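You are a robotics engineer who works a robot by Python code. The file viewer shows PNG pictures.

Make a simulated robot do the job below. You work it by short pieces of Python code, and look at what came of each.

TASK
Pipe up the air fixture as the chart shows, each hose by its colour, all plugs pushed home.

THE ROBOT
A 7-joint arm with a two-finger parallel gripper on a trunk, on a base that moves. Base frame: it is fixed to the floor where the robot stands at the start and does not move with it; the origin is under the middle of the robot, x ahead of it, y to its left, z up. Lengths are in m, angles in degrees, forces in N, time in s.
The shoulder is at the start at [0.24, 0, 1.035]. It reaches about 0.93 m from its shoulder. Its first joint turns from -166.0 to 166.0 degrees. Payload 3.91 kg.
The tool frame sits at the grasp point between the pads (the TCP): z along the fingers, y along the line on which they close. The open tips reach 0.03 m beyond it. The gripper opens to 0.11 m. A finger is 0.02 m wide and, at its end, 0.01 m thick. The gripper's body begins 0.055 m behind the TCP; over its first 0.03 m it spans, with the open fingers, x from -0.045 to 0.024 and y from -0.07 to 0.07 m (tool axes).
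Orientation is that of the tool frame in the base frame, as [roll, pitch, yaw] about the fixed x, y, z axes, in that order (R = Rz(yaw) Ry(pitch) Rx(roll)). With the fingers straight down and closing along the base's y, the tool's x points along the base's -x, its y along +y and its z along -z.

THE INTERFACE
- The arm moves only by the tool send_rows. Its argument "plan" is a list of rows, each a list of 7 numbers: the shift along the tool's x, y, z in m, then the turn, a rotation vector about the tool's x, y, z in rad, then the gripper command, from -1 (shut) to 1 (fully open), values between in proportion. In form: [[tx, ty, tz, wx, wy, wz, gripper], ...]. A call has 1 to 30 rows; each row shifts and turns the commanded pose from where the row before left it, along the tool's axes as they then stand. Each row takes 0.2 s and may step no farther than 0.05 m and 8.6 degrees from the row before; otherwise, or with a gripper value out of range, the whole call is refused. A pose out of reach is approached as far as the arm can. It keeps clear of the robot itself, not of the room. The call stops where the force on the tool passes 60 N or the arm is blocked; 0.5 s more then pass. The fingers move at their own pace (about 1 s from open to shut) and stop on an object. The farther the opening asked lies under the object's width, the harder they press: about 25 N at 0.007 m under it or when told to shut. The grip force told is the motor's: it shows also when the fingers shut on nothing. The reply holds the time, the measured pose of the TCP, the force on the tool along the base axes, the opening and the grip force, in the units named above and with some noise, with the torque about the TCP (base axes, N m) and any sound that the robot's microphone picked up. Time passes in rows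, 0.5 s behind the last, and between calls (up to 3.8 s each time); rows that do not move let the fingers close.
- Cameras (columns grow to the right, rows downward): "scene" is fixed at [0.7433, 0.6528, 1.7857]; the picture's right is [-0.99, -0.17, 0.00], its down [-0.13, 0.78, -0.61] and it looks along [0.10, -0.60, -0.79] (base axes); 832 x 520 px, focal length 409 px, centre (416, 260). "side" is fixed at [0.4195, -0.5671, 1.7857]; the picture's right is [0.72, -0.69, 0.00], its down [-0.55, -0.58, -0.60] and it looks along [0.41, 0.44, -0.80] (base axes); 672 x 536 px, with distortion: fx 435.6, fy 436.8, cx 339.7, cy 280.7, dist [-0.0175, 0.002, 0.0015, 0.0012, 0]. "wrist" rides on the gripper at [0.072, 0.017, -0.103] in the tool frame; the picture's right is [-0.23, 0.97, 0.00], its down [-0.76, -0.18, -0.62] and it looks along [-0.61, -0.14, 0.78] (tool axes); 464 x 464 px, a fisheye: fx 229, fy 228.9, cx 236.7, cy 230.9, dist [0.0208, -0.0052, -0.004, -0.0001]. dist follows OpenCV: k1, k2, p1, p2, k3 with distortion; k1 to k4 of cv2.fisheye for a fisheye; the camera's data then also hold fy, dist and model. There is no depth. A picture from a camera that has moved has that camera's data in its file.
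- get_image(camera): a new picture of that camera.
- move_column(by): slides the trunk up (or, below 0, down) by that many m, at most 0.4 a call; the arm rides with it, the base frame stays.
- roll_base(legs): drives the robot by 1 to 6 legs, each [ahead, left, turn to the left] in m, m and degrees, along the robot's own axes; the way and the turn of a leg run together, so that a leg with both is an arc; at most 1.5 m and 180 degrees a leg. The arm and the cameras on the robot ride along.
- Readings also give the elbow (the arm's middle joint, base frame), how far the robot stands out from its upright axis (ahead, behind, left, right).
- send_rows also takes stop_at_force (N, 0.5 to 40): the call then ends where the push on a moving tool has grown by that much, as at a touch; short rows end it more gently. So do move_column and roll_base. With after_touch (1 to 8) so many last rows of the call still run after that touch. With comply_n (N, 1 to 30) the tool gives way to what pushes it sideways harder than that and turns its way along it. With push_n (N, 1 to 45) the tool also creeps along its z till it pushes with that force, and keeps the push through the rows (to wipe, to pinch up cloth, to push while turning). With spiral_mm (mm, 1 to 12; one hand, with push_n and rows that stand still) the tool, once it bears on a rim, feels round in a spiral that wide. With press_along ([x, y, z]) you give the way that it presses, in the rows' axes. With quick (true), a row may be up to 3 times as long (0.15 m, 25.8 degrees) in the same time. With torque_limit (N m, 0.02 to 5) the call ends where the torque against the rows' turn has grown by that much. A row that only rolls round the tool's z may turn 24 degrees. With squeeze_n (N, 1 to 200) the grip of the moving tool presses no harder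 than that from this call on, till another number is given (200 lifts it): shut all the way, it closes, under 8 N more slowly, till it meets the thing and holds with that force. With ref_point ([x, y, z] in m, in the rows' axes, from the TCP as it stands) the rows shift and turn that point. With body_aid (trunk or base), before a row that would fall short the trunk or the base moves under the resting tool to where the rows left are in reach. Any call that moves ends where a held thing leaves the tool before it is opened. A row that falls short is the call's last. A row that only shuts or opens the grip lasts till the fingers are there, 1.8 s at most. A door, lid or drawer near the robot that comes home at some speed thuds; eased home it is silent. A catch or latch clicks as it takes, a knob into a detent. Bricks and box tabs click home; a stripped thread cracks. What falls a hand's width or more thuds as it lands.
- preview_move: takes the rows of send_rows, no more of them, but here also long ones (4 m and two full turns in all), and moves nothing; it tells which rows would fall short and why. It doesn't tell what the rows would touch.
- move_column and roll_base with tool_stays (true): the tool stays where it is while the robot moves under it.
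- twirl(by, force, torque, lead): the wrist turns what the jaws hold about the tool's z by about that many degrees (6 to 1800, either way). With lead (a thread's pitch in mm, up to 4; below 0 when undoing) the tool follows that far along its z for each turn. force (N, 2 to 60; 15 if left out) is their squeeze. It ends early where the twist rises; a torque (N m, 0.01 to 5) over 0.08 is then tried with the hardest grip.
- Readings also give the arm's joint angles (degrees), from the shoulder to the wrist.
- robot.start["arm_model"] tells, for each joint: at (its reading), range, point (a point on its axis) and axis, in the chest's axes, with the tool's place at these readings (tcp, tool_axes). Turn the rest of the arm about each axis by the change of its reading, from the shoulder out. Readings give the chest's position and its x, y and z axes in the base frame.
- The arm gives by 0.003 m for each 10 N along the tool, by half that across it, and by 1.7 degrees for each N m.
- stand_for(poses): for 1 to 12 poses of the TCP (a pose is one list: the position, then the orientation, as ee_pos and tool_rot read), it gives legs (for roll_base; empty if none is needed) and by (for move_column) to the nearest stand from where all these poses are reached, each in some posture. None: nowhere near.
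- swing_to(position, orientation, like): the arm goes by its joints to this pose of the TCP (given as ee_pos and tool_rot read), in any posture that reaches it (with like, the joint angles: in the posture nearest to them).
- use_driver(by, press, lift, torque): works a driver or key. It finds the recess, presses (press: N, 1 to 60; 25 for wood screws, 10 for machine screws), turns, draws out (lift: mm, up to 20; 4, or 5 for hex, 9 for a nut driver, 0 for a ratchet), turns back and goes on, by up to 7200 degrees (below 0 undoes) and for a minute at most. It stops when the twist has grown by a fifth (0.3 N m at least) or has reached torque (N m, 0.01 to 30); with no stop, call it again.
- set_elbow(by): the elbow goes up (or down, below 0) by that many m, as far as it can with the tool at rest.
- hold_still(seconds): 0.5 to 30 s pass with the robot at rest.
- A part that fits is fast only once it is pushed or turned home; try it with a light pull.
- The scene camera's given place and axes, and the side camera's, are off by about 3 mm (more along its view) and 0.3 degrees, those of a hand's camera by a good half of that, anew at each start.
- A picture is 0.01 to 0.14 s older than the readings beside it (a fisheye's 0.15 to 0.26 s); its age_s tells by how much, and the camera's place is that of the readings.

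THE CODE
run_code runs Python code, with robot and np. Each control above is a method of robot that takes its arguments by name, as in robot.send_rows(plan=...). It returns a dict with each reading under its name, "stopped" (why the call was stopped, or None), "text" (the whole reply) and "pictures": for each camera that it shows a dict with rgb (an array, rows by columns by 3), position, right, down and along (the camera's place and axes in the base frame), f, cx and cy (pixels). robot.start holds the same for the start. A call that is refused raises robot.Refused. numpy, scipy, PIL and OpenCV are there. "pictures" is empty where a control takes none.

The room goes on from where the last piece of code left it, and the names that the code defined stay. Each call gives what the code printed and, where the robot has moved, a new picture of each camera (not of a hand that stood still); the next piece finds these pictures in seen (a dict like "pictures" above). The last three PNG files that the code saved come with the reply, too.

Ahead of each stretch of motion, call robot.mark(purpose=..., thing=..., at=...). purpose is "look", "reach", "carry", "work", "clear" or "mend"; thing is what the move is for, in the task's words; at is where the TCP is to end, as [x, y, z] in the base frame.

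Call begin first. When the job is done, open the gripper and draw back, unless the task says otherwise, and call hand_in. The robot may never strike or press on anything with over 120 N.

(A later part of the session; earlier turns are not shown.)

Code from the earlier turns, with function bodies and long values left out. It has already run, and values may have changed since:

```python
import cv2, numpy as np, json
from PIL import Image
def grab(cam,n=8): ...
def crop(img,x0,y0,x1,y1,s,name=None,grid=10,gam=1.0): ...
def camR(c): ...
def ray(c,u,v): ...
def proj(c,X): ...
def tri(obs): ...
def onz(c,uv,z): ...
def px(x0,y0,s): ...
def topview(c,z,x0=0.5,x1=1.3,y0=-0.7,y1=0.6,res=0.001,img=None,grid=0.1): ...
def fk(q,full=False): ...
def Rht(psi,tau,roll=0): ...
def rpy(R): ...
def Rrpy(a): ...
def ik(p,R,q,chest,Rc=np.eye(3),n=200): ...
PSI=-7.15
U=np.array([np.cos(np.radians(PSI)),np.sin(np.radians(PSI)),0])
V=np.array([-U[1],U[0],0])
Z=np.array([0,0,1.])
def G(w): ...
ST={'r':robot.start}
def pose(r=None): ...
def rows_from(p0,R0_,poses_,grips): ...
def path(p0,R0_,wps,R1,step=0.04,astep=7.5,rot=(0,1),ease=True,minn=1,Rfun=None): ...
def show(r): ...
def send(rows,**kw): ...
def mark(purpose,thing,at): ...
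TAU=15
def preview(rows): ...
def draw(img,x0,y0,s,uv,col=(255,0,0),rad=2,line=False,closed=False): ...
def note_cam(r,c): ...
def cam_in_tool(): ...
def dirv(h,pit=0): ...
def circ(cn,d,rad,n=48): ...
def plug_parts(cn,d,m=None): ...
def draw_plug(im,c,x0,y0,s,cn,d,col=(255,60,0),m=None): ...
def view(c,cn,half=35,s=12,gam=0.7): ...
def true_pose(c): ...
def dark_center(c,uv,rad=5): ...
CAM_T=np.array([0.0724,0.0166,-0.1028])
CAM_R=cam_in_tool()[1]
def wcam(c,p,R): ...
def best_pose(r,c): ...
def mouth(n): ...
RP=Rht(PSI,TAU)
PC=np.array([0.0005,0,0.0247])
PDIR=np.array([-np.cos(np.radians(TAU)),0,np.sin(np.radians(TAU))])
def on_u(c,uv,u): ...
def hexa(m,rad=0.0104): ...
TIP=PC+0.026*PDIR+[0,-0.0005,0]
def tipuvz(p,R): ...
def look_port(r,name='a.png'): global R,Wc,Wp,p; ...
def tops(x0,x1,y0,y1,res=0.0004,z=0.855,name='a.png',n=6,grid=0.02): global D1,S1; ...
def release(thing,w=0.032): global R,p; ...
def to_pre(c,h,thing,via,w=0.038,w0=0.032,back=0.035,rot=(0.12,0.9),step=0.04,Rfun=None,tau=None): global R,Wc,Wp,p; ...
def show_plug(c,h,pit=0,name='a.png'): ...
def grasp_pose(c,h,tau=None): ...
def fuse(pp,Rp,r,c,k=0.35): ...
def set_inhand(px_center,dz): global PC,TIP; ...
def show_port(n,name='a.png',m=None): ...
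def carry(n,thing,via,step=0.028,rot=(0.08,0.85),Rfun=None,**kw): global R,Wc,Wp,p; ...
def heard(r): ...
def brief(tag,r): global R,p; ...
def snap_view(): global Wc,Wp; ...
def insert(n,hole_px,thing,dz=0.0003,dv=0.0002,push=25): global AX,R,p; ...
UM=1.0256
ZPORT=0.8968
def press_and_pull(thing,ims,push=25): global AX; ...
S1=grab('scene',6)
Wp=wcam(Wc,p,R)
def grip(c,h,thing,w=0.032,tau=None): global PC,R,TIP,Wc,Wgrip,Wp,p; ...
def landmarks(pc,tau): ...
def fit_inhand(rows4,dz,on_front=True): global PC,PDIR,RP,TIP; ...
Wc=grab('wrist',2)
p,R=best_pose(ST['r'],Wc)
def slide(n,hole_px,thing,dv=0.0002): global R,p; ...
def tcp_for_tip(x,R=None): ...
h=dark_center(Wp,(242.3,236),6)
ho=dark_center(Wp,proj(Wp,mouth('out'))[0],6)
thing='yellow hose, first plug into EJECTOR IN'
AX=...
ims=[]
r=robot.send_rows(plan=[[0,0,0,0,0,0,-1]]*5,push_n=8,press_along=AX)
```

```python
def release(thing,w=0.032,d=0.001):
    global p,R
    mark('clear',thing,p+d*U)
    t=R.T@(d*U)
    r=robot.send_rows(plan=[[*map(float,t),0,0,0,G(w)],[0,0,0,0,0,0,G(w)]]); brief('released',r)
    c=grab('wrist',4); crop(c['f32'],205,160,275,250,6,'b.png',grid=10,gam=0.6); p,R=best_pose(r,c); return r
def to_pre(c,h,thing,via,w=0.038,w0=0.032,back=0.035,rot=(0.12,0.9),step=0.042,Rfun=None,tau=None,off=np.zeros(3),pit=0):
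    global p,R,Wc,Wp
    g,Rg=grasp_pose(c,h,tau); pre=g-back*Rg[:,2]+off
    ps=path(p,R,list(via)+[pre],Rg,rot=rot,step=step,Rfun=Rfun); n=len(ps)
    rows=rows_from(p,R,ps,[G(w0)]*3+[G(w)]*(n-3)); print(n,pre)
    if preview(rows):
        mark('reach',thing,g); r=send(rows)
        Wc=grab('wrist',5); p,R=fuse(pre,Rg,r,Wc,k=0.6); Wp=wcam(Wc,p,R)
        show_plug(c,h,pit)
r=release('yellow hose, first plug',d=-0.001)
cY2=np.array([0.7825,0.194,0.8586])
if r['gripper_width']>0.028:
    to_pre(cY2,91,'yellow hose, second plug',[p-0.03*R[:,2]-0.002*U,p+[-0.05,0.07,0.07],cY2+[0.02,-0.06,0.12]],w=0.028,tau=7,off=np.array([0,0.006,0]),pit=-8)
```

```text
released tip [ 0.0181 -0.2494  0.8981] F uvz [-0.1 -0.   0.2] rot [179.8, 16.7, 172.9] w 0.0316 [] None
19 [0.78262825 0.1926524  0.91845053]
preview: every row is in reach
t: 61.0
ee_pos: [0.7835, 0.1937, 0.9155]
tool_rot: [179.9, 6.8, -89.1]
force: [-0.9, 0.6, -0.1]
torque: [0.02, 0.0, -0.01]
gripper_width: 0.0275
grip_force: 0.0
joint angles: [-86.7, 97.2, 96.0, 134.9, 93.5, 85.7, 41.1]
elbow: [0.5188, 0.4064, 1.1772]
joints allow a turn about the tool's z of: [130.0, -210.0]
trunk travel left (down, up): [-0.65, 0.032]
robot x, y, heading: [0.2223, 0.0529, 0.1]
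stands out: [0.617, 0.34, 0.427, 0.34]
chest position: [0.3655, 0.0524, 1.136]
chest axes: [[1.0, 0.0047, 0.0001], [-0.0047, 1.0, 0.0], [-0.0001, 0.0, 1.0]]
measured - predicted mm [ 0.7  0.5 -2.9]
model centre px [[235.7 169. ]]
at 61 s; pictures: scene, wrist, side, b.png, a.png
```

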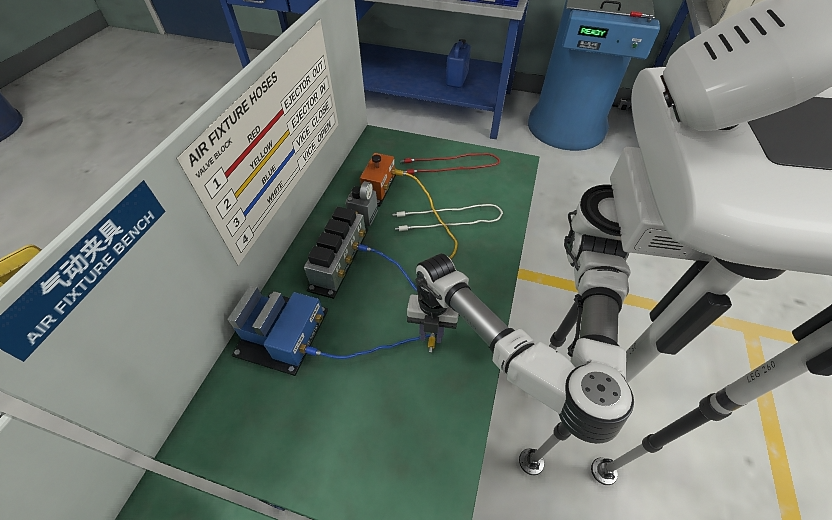

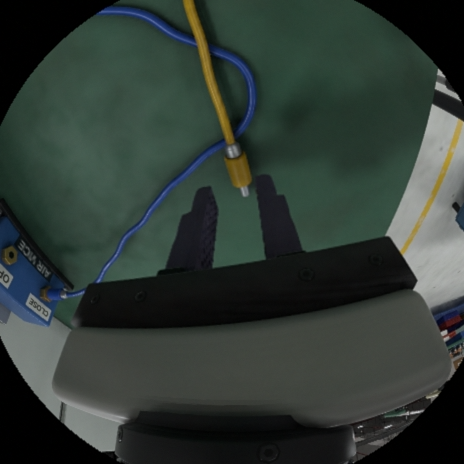

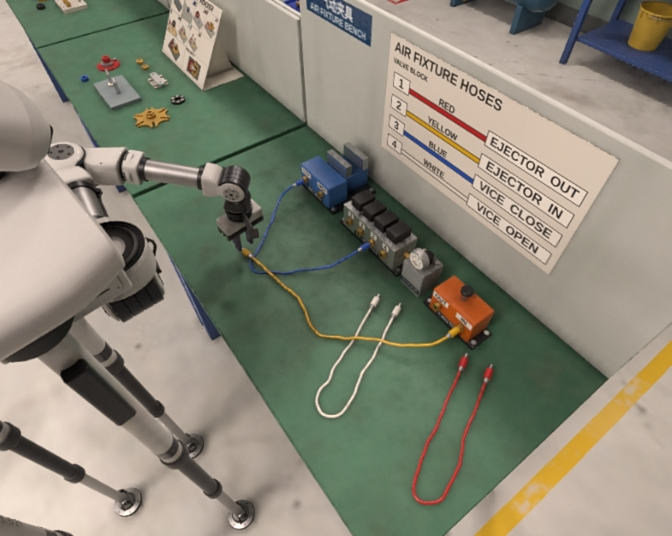

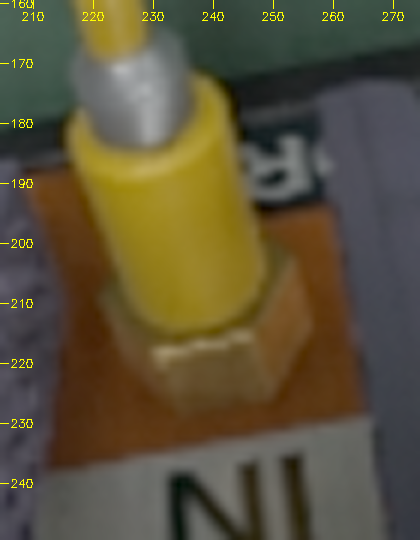

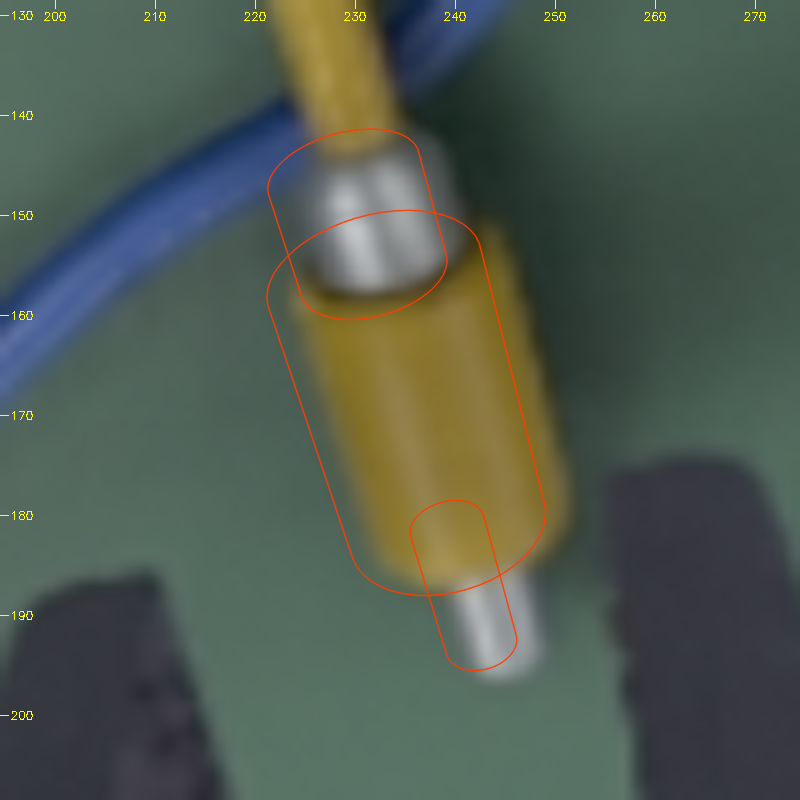

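```python
cY2=onz(Wp,(238.2,168.2),0.8574); print(cY2)
for uv in [(215,149.5),(205,155.5),(196,162.5)]: print('blue',(onz(Wp,uv,0.8525)-cY2).round(4))
show_plug(cY2,91.5,-2,'b.png')
def grip(c,h,thing,w=0.032,tau=None):
    global p,R,Wc,Wp,Wgrip,PC,TIP,GZ
    g,Rg=grasp_pose(c,h,tau)
    ps=path(p,R,[g],Rg,step=0.013,ease=True); rows=rows_from(p,R,ps,[G(w)]*len(ps))+[[0,0,0,0,0,0,-1]]
    if not preview(rows): return
    mark('reach',thing,g); r=send(rows)
    Wc=grab('wrist',5); p,R=fuse(g,Rg,r,Wc); Wp=wcam(Wc,p,R); Wgrip=Wp
    GZ=(p[2]-c[2])/(-R[2,2]); print('dz',round(GZ,4))
    c0=wcam(Wc,np.zeros(3),np.eye(3)); im=crop(Wc['f32'],205,160,275,235,12,None,grid=5,gam=0.55)
    Image.fromarray(im).save('a.png')
p=p+[0,0,-0.0008]
grip(cY2,91.5,'yellow hose, second plug',w=0.027,tau=13)
```

```text
[0.78062261 0.19438577 0.8574    ]
blue [ 0.0138 -0.0171 -0.0049]
blue [ 0.0225 -0.0141 -0.0049]
blue [ 0.0309 -0.01   -0.0049]
model centre px [[238.2 168.2]]
preview: every row is in reach
t: 62.8
ee_pos: [0.7813, 0.189, 0.8827]
tool_rot: [-179.9, 13.1, -88.4]
force: [-1.0, -0.1, -0.6]
torque: [0.02, -0.02, 0.03]
gripper_width: 0.0149
grip_force: 24.8
joint angles: [-81.8, 97.2, 102.9, 136.1, 101.8, 86.7, 33.6]
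elbow: [0.5474, 0.4026, 1.1711]
joints allow a turn about the tool's z of: [140.0, -210.0]
trunk travel left (down, up): [-0.65, 0.032]
robot x, y, heading: [0.2223, 0.0529, 0.1]
stands out: [0.615, 0.34, 0.421, 0.34]
chest position: [0.3655, 0.0524, 1.136]
chest axes: [[1.0, 0.0047, 0.0], [-0.0047, 1.0, 0.0], [0.0, 0.0, 1.0]]
measured - predicted mm [ 0.3 -0.6  0.8]
dz 0.0256
at 63 s; pictures: scene, wrist, side, b.png, a.png
```

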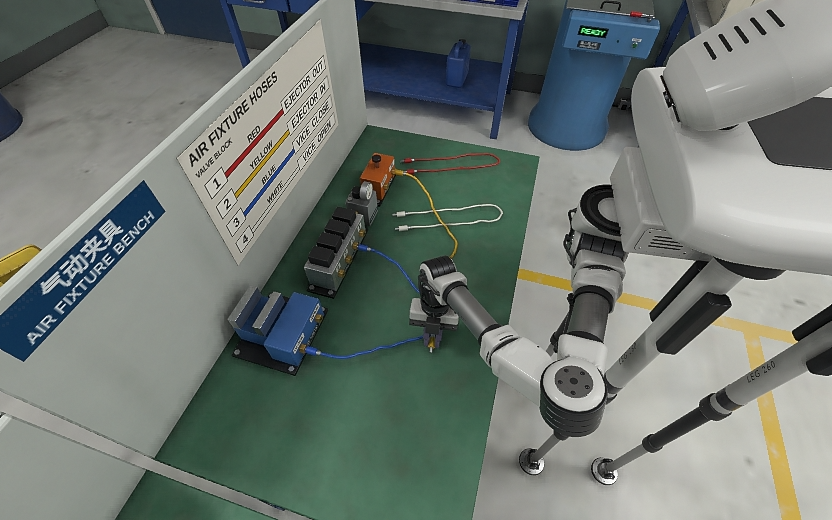

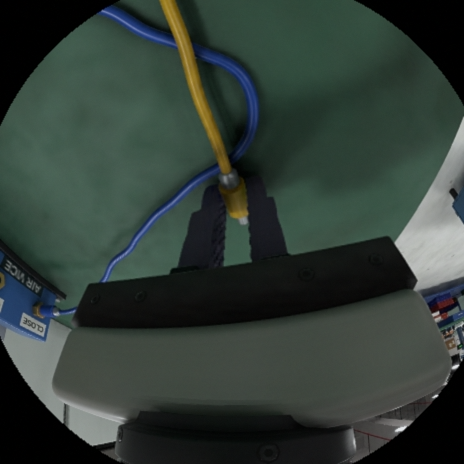

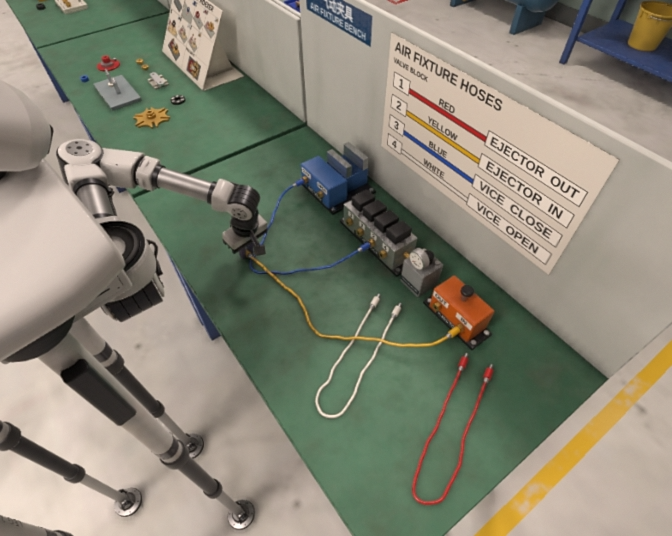

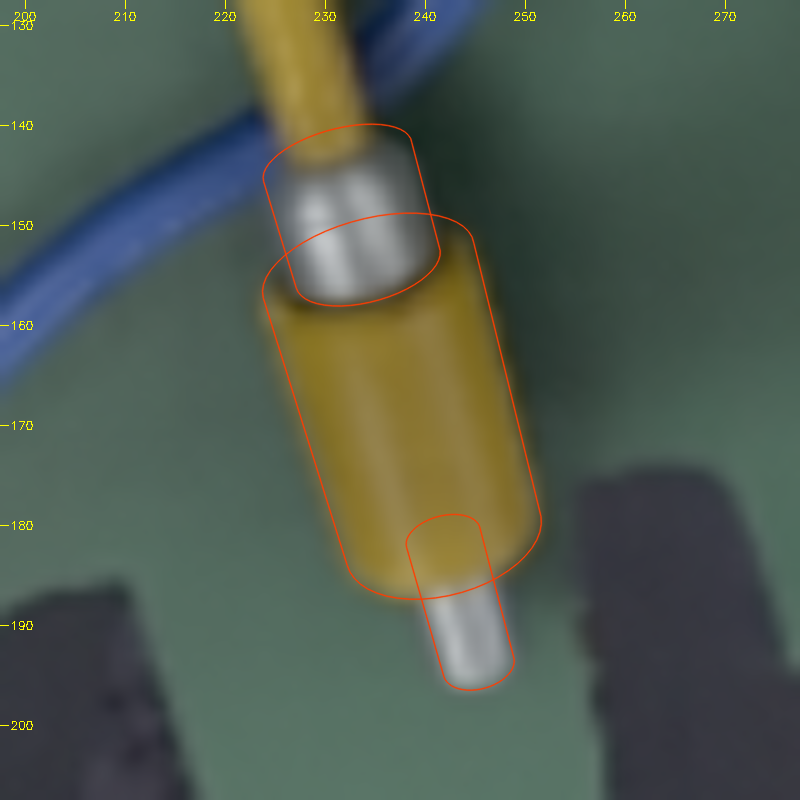

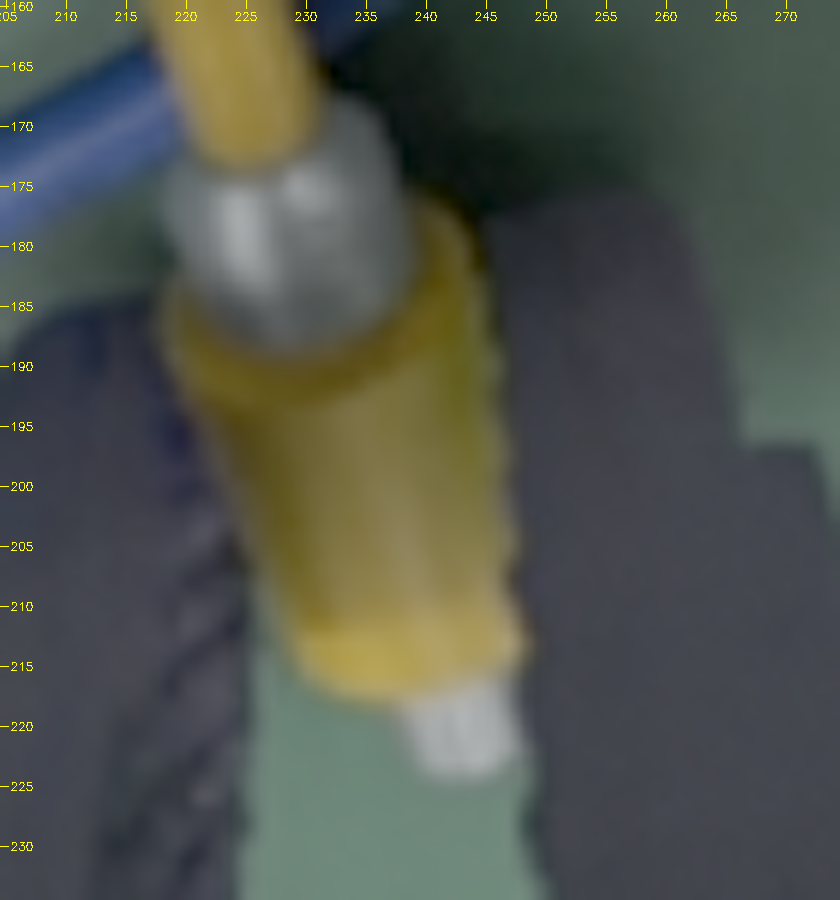

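```python
fit_inhand([173.6,189.7,218.0,224.3],0.0258)
thing='yellow hose, second plug to valve port 2'
carry('v2',thing,lambda g:[p+[0.003,-0.002,0.03],np.array([0.85,0.125,0.945]),g-0.06*U+0.025*V+0.014*Z,g-0.024*U+0.003*V+0.001*Z],rot=(0.08,0.85))
```

```text
PC [-0.0005  0.      0.0255] nose-down 1.9 res [ 0.15 -0.14 -0.1   0.08]
19 [0.98338136 0.0166304  0.92108265]
preview: every row is in reach
t: 67.1
ee_pos: [0.9848, 0.0164, 0.9223]
tool_rot: [-180.0, 17.0, 172.8]
force: [-0.6, -0.9, 0.1]
torque: [0.01, -0.01, 0.0]
gripper_width: 0.0149
grip_force: 24.7
joint angles: [-51.6, 96.3, 96.7, 111.8, 100.6, 71.3, 124.5]
elbow: [0.7136, 0.3121, 1.169]
joints allow a turn about the tool's z of: [50.0, -320.0]
trunk travel left (down, up): [-0.65, 0.032]
robot x, y, heading: [0.2223, 0.0529, 0.1]
stands out: [0.788, 0.34, 0.34, 0.34]
chest position: [0.3648, 0.0518, 1.1333]
chest axes: [[1.0, 0.0047, 0.0001], [-0.0047, 1.0, 0.0], [-0.0001, 0.0, 1.0]]
measured - predicted mm [1.2 0.2 1.1]
mouth px [[241.9 234.7]] tip [-0.0176  0.1385  0.8972]
at 67 s; pictures: scene, wrist, side, a.png
```

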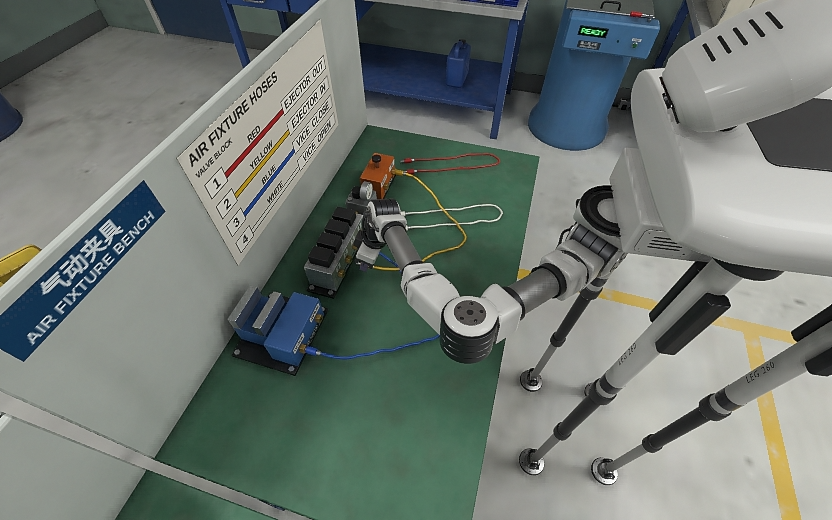

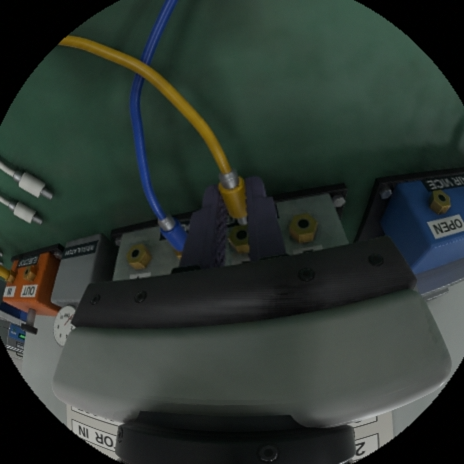

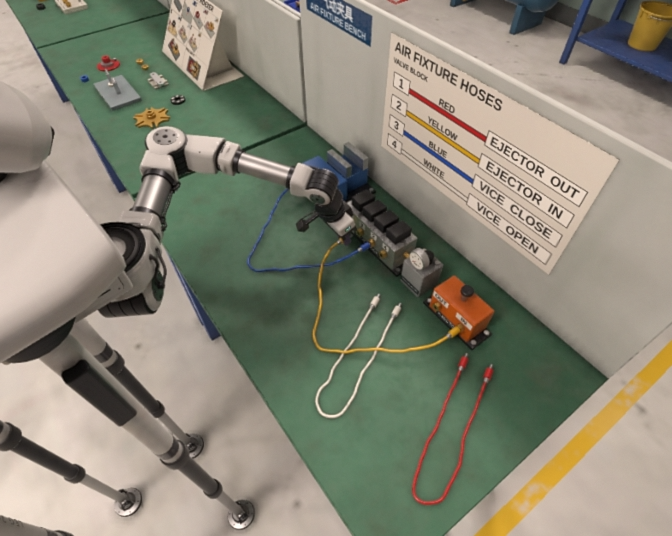

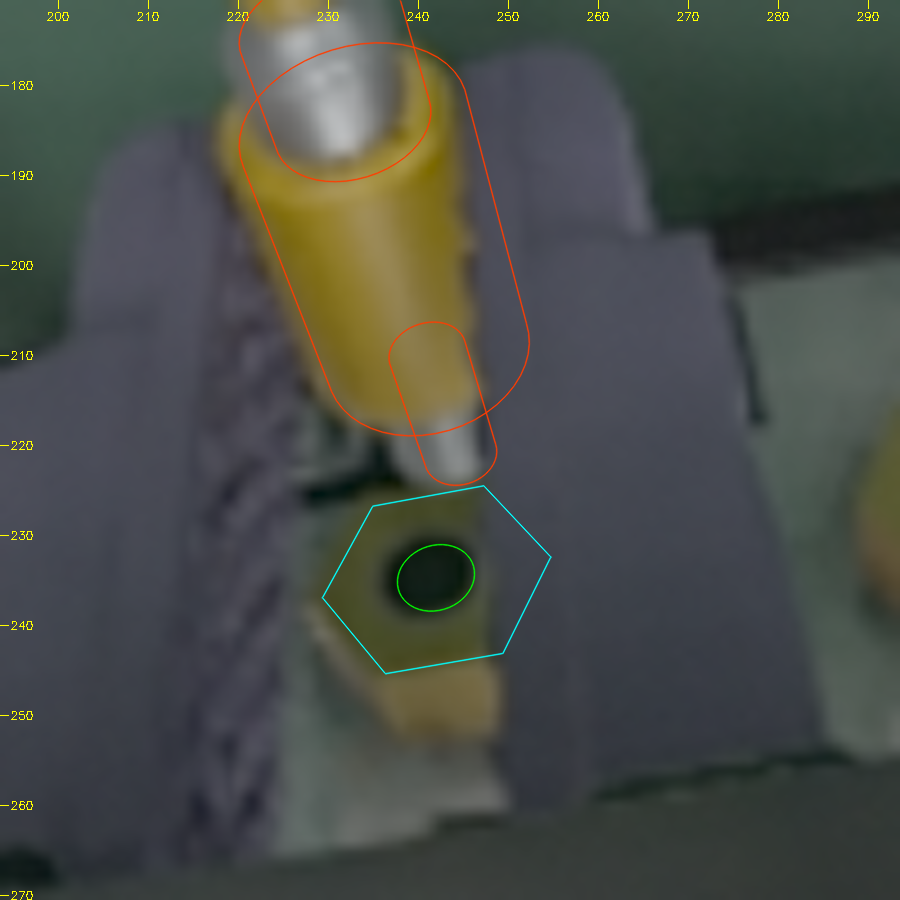

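```python
def seat(thing,ims,push=25,need_snap=True):
    global AX
    AX=[float(x) for x in RP.T@U]
    r=robot.send_rows(plan=[[0,0,0,0,0,0,-1]]*6,push_n=push,press_along=AX); brief('press',r); ims.append(snap_view())
    if heard(r) or not need_snap:
        mark('work',thing+': light pull',p)
        r=robot.send_rows(plan=[[0,0,0,0,0,0,-1]]*4,push_n=1,press_along=AX); brief('ease',r)
        r=robot.send_rows(plan=[[0,0,0,0,0,0,-1]]*3,push_n=5,press_along=[-x for x in AX]); brief('pull',r); ims.append(snap_view())
def plug_in(n,px0,thing):
    h=dark_center(Wp,px0,6); print(np.round(h,1))
    ims=slide(n,h,thing)
    if tipuvz(p,R)[0]>0.006: seat(thing,ims)
    Image.fromarray(np.concatenate(ims,1)).save('a.png')
plug_in('v2',(241.6,234.6),'yellow hose, second plug into valve port 2')
```

```text
[241.1 234.4]
mouth seen v,z 0.1328 0.8964
slide tip [0.0119 0.1335 0.897 ] F uvz [2.8 0.3 2.3] rot [180.0, 16.9, 172.9] w 0.0148 [] stopped in row 7: the force on the tool changed by as much as was asked; the commanded pose now lies on the row's line, as far along as the tool got
press tip [0.0158 0.1326 0.897 ] F uvz [-23.3   2.3   3.3] rot [179.9, 15.5, 172.8] w 0.0148 ['heard: snap'] None
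ease tip [0.0158 0.1327 0.8971] F uvz [-3.5  1.5  2.5] rot [180.0, 16.6, 173.0] w 0.0143 [] None
pull tip [0.0161 0.1347 0.8962] F uvz [6.4 1.1 1.3] rot [-180.0, 17.1, 172.9] w 0.0143 [] None
at 73 s; pictures: scene, wrist, side, a.png
```

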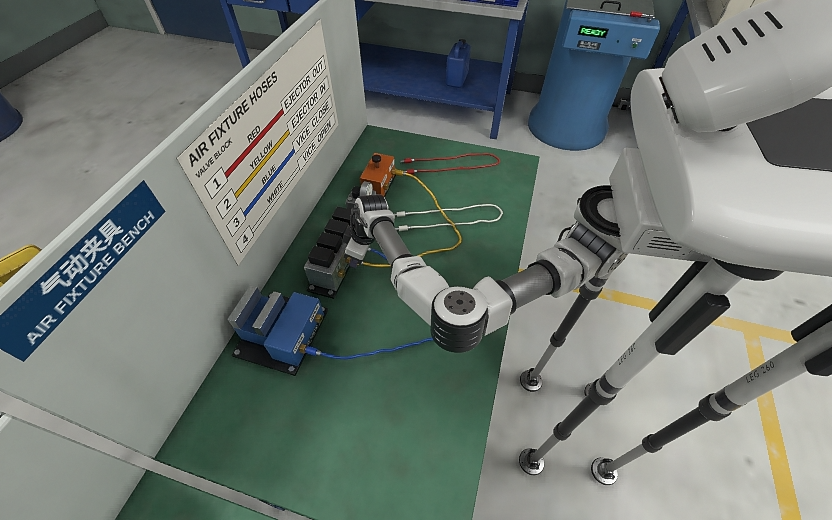

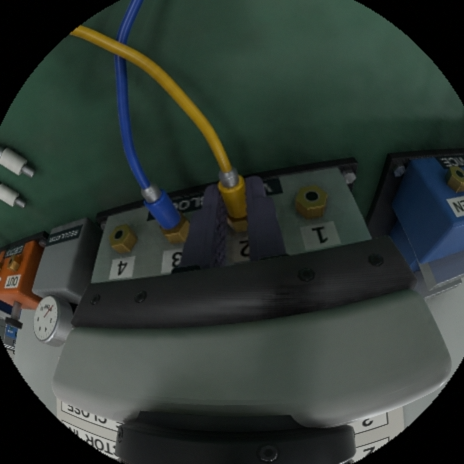

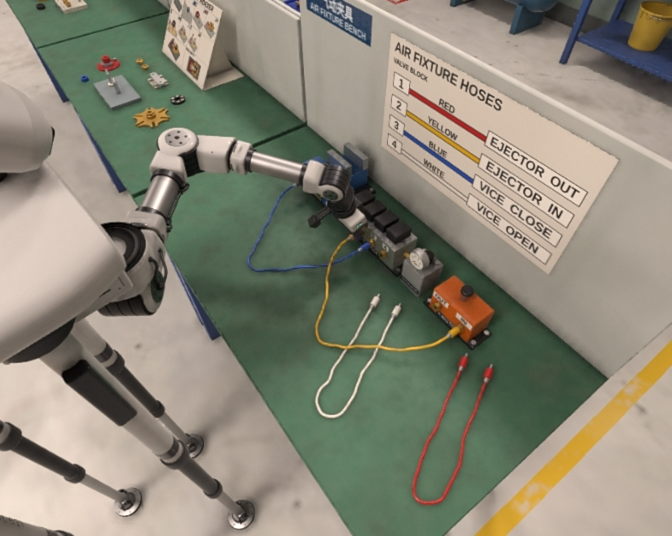

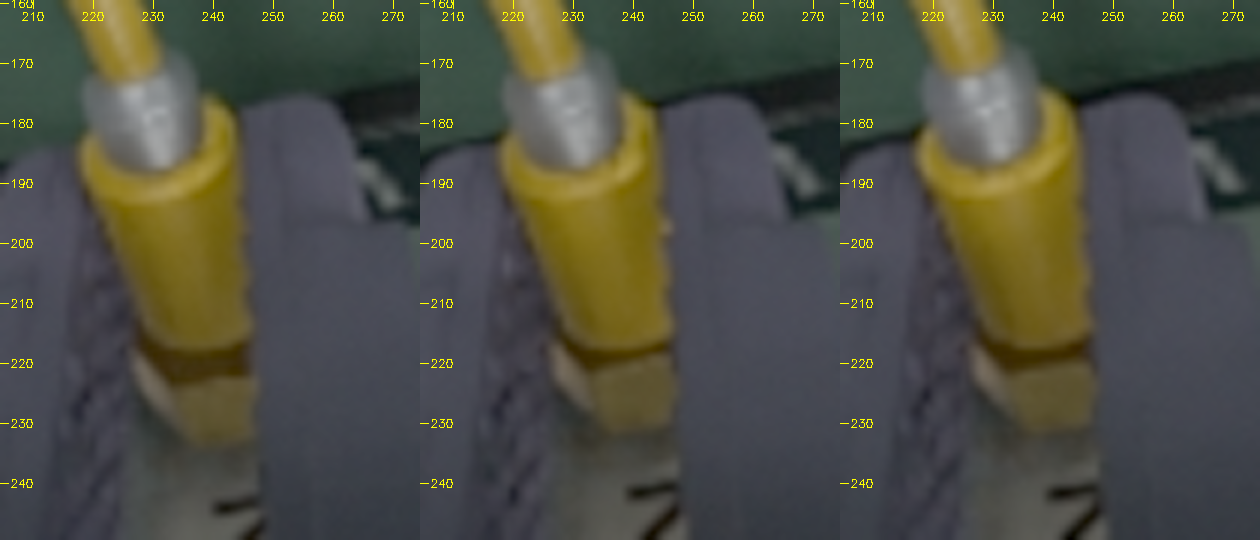

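```python
def std_inhand(dz=0.0248):
    global PC,PDIR,TIP,RP
    PC=np.array([0.0003,0,dz]); PDIR=np.array([-np.cos(np.radians(TAU)),0,np.sin(np.radians(TAU))]); TIP=PC+0.026*PDIR+[0,-0.0005,0]; RP=Rht(PSI,TAU)
def hop_to(n,thing,depth=0.0122,h=0.028,w=0.03):
    global p,R,Wc,Wp
    std_inhand(); g=tcp_for_tip(mouth(n)+depth*U); up=-RP[:,2]
    ps=path(p,R,[p+0.8*h*up+0.03*(g-p),(p+g)/2+1.1*h*up,g+0.8*h*up-0.03*(g-p),g],RP,step=0.018)
    rows=rows_from(p,R,ps,[G(w)]*len(ps))
    if preview(rows):
        mark('mend',thing,g); r=robot.send_rows(plan=rows); brief('hop',r)
        Wc=grab('wrist',5); p,R=fuse(g,RP,r,Wc,k=0.5); Wp=wcam(Wc,p,R)
        im,x0,y0,s=view(Wp,p+R@PC,half=42,s=10,gam=0.6); draw_plug(im,Wp,x0,y0,s,p+R@PC,R@PDIR); Image.fromarray(im).save('a.png'); print('model centre px',proj(Wp,p+R@PC).round(1))
r=release('yellow hose, second plug',w=0.03)
if r['gripper_width']>0.026: hop_to('v3','blue hose, plug in valve port 3')
```

```text
released tip [0.0151 0.134  0.8944] F uvz [-0.  -0.4  1.1] rot [-179.7, 16.9, 173.0] w 0.0296 [] None
preview: every row is in reach
hop tip [0.0103 0.0831 0.8971] F uvz [-0.1  0.8 -0.4] rot [179.6, 15.3, 172.8] w 0.0296 [] None
measured - predicted mm [-1.9 -0.2  0.7]
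model centre px [[236.8 197.2]]
at 76 s; pictures: scene, wrist, side, b.png, a.png
```

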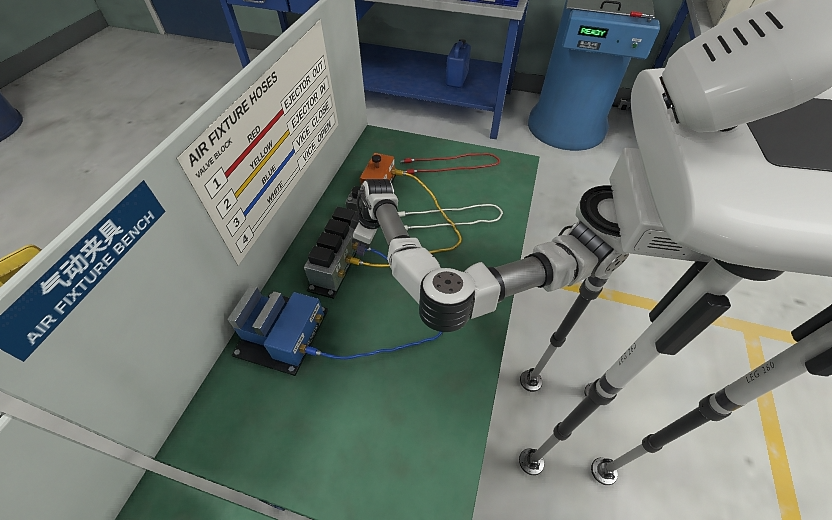

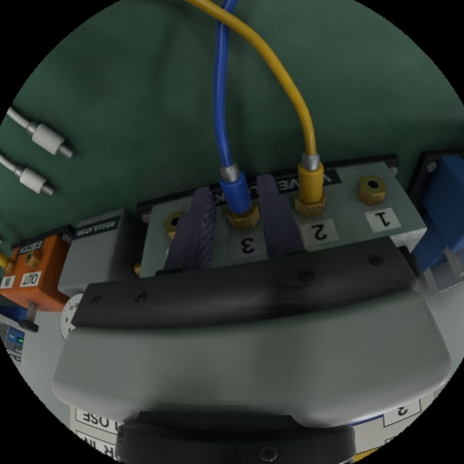

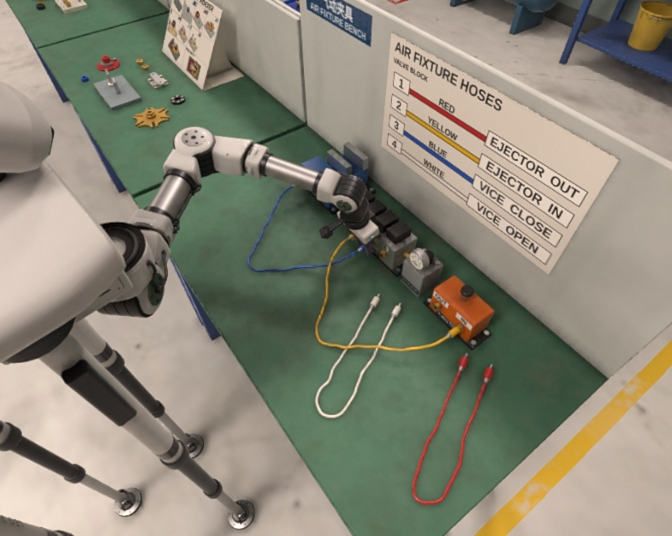

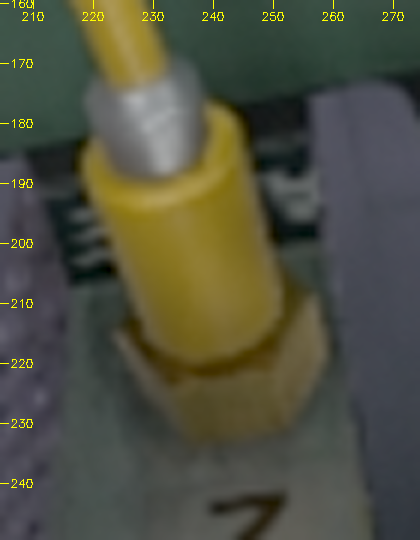

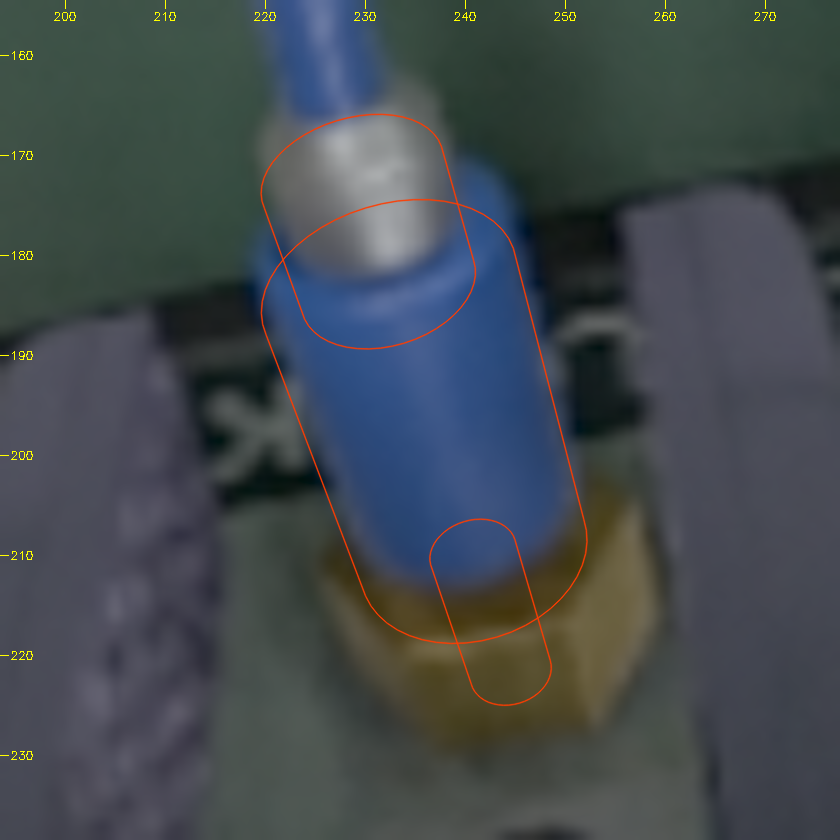

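```python
Wc=grab('wrist',6); R2=camR(Wc).T@CAM_R; p2=np.array(Wc['position'])-R2@CAM_T; print('by camera data',tipuvz(p2,R2),rpy(R2).round(1),Wc['age_s'])
Wp=wcam(Wc,p,R)
h1=dark_center(Wp,(372,186),5); print(h1,proj(Wp,mouth('v1')))
im,x0,y0,s=view(Wp,p+R@PC,half=42,s=10,gam=0.6); draw_plug(im,Wp,x0,y0,s,p+R@PC,R@PDIR); Image.fromarray(im).save('a.png')
print(ST['r']['text'])
q=np.array(ST['r']['joint angles']); t,Rt=fk(q); Rc=np.array(ST['r']['chest axes']).T; print('fk',tipuvz(Rc@t+ST['r']['chest position'],Rc@Rt))
im=crop(Wc['f32'],100,140,420,260,3,None,grid=20,gam=0.6)
for n in ('v1','v2','v3','v4'): draw(im,100,140,3,proj(Wp,hexa(mouth(n),0.0108)),(0,255,255),line=True,closed=True)
Image.fromarray(im).save('b.png')
```

```text
by camera data [0.0106 0.0829 0.8984] [179.6  15.3 172.8] 0.215
(np.float64(372.7804219225837), np.float64(183.9939548252302)) [[375.85431005 187.48382027]]
t: 75.6
ee_pos: [1.0062, -0.0422, 0.921]
tool_rot: [179.6, 15.3, 172.8]
force: [0.0, 0.8, -0.4]
torque: [0.02, -0.03, 0.0]
gripper_width: 0.0296
grip_force: 0.0
joint angles: [-41.0, 96.8, 97.3, 104.4, 98.5, 73.1, 121.8]
elbow: [0.7556, 0.265, 1.1681]
joints allow a turn about the tool's z of: [50.0, -310.0]
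trunk travel left (down, up): [-0.648, 0.034]
robot x, y, heading: [0.2223, 0.0529, 0.1]
stands out: [0.812, 0.34, 0.34, 0.34]
chest position: [0.3635, 0.0515, 1.1333]
chest axes: [[1.0, 0.0047, 0.0], [-0.0047, 1.0, 0.0], [0.0, 0.0, 1.0]]
fk [0.0104 0.0823 0.8983]
at 76 s; pictures: a.png, b.png
```

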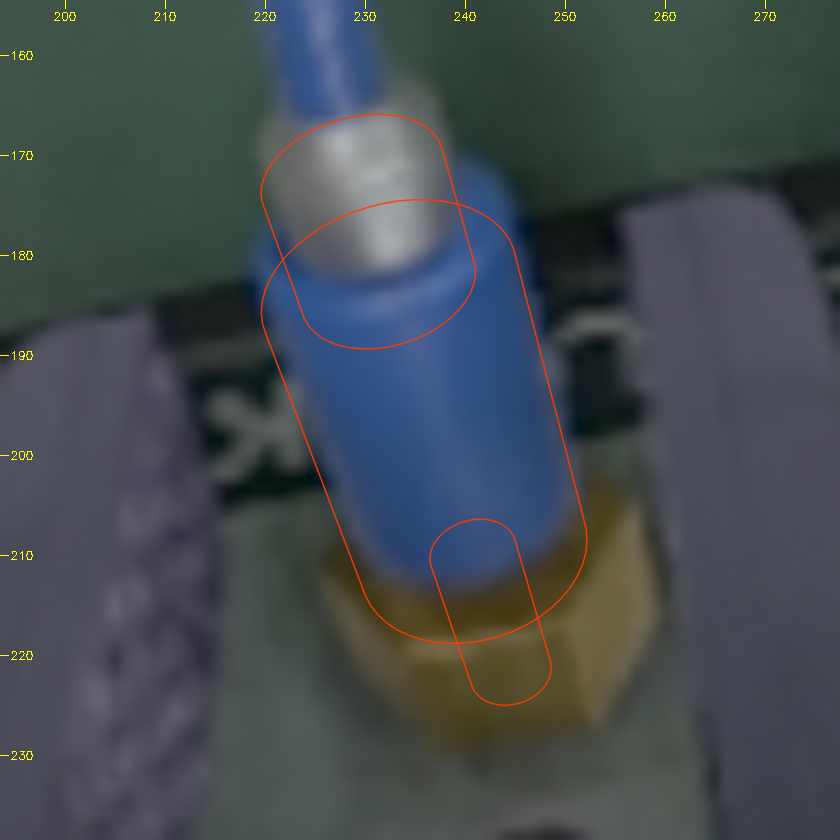

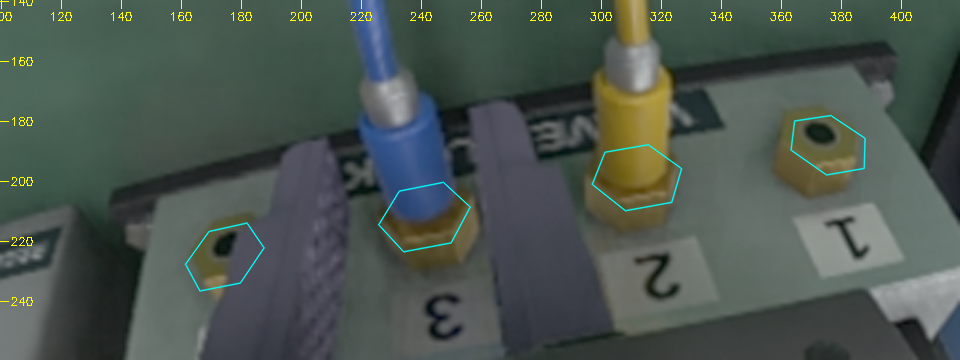

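```python
r=robot.hold_still(seconds=0.5); brief('still',r)
Wc=grab('wrist',5); p,R=best_pose(r,Wc); Wp=wcam(Wc,p,R); print(tipuvz(p,R))
print(dark_center(Wp,(374,186),5),proj(Wp,mouth('v1')))
im,x0,y0,s=view(Wp,p+R@PC,half=42,s=10,gam=0.6); draw_plug(im,Wp,x0,y0,s,p+R@PC,R@PDIR); Image.fromarray(im).save('a.png')
```

```text
still tip [0.0103 0.083  0.8973] F uvz [ 0.2 -0.9  0. ] rot [179.7, 15.4, 172.8] w 0.0296 [] None
[0.0105 0.083  0.8977]
(np.float64(374.6809384076583), np.float64(187.36531887851277)) [[375.34997631 187.62133072]]
at 76 s; pictures: scene, wrist, side, a.png
```

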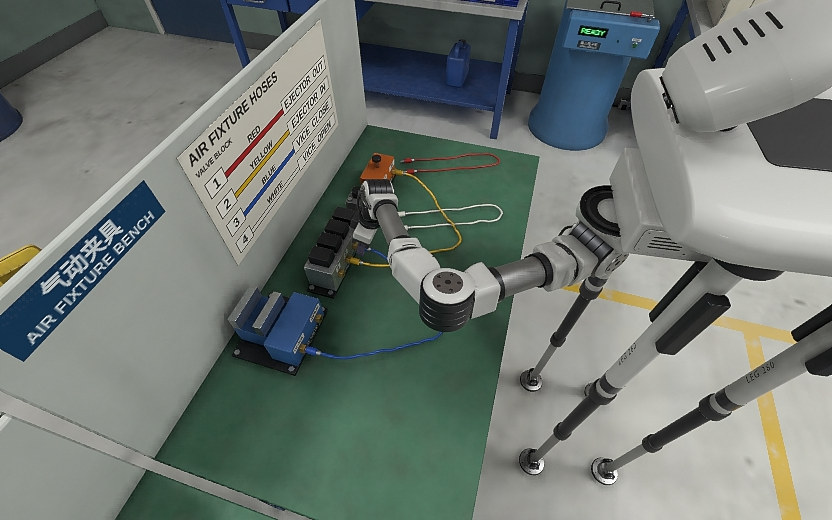

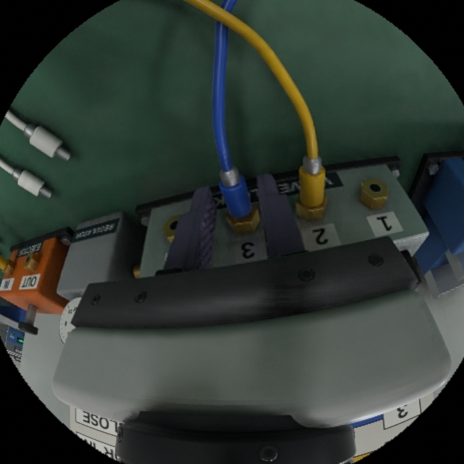

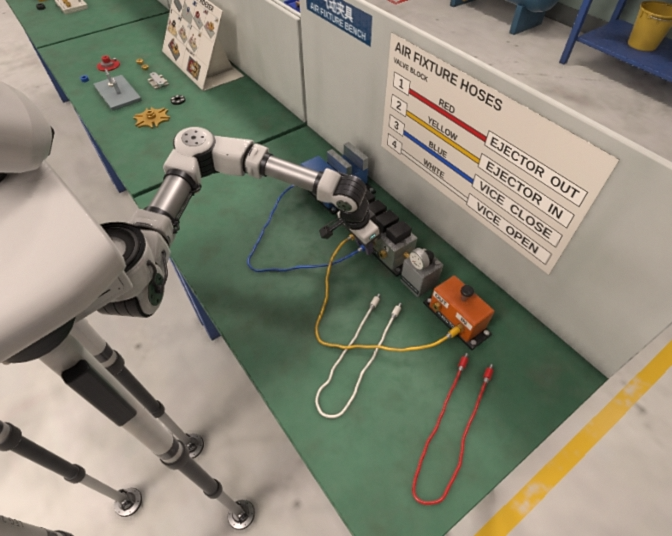

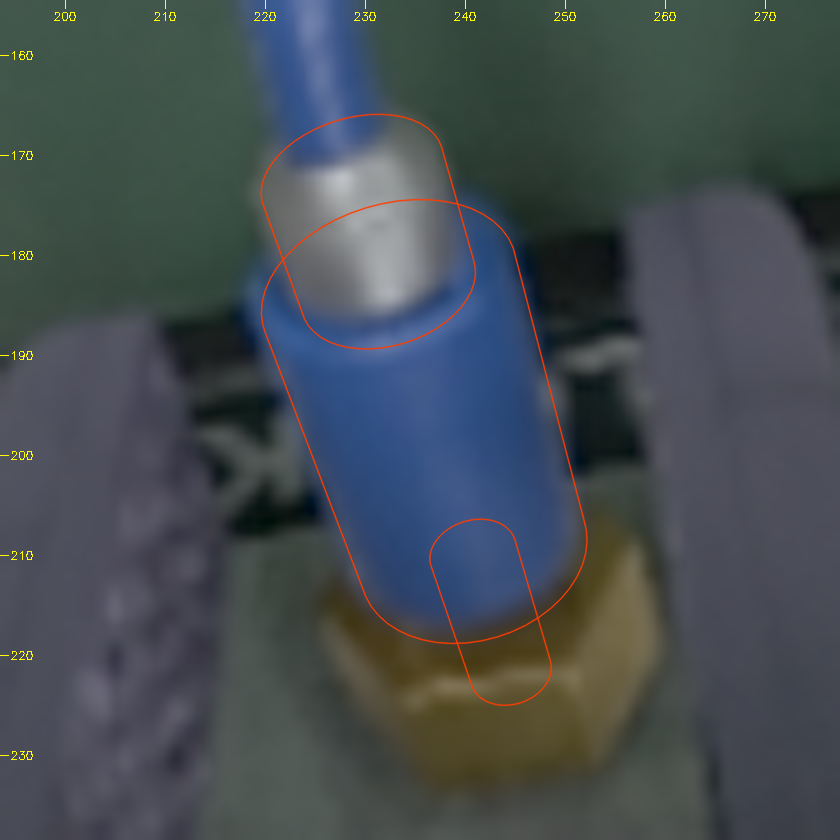

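```python
thing='blue hose, plug in valve port 3'
mark('mend',thing,p+0.004*U)
r=robot.send_rows(plan=[[0,0,-0.0,0,0,0,-1]]); brief('shut',r); ims=[snap_view()]
seat(thing,ims,need_snap=False)
Image.fromarray(np.concatenate(ims,1)).save('a.png')
```

```text
shut tip [0.0101 0.0834 0.897 ] F uvz [-0.1  0.6 -0.3] rot [179.8, 14.8, 173.0] w 0.0147 [] None
press tip [0.0161 0.0837 0.8974] F uvz [-22.5   1.9   3.2] rot [179.6, 13.4, 172.8] w 0.0148 [] None
ease tip [0.0161 0.0838 0.8975] F uvz [-2.4  0.9  0.1] rot [179.7, 14.4, 173.0] w 0.0147 [] None
pull tip [0.0155 0.0842 0.8973] F uvz [ 8.7 -0.6  0.1] rot [179.8, 15.2, 172.8] w 0.0147 [] None
at 80 s; pictures: scene, wrist, side, a.png
```

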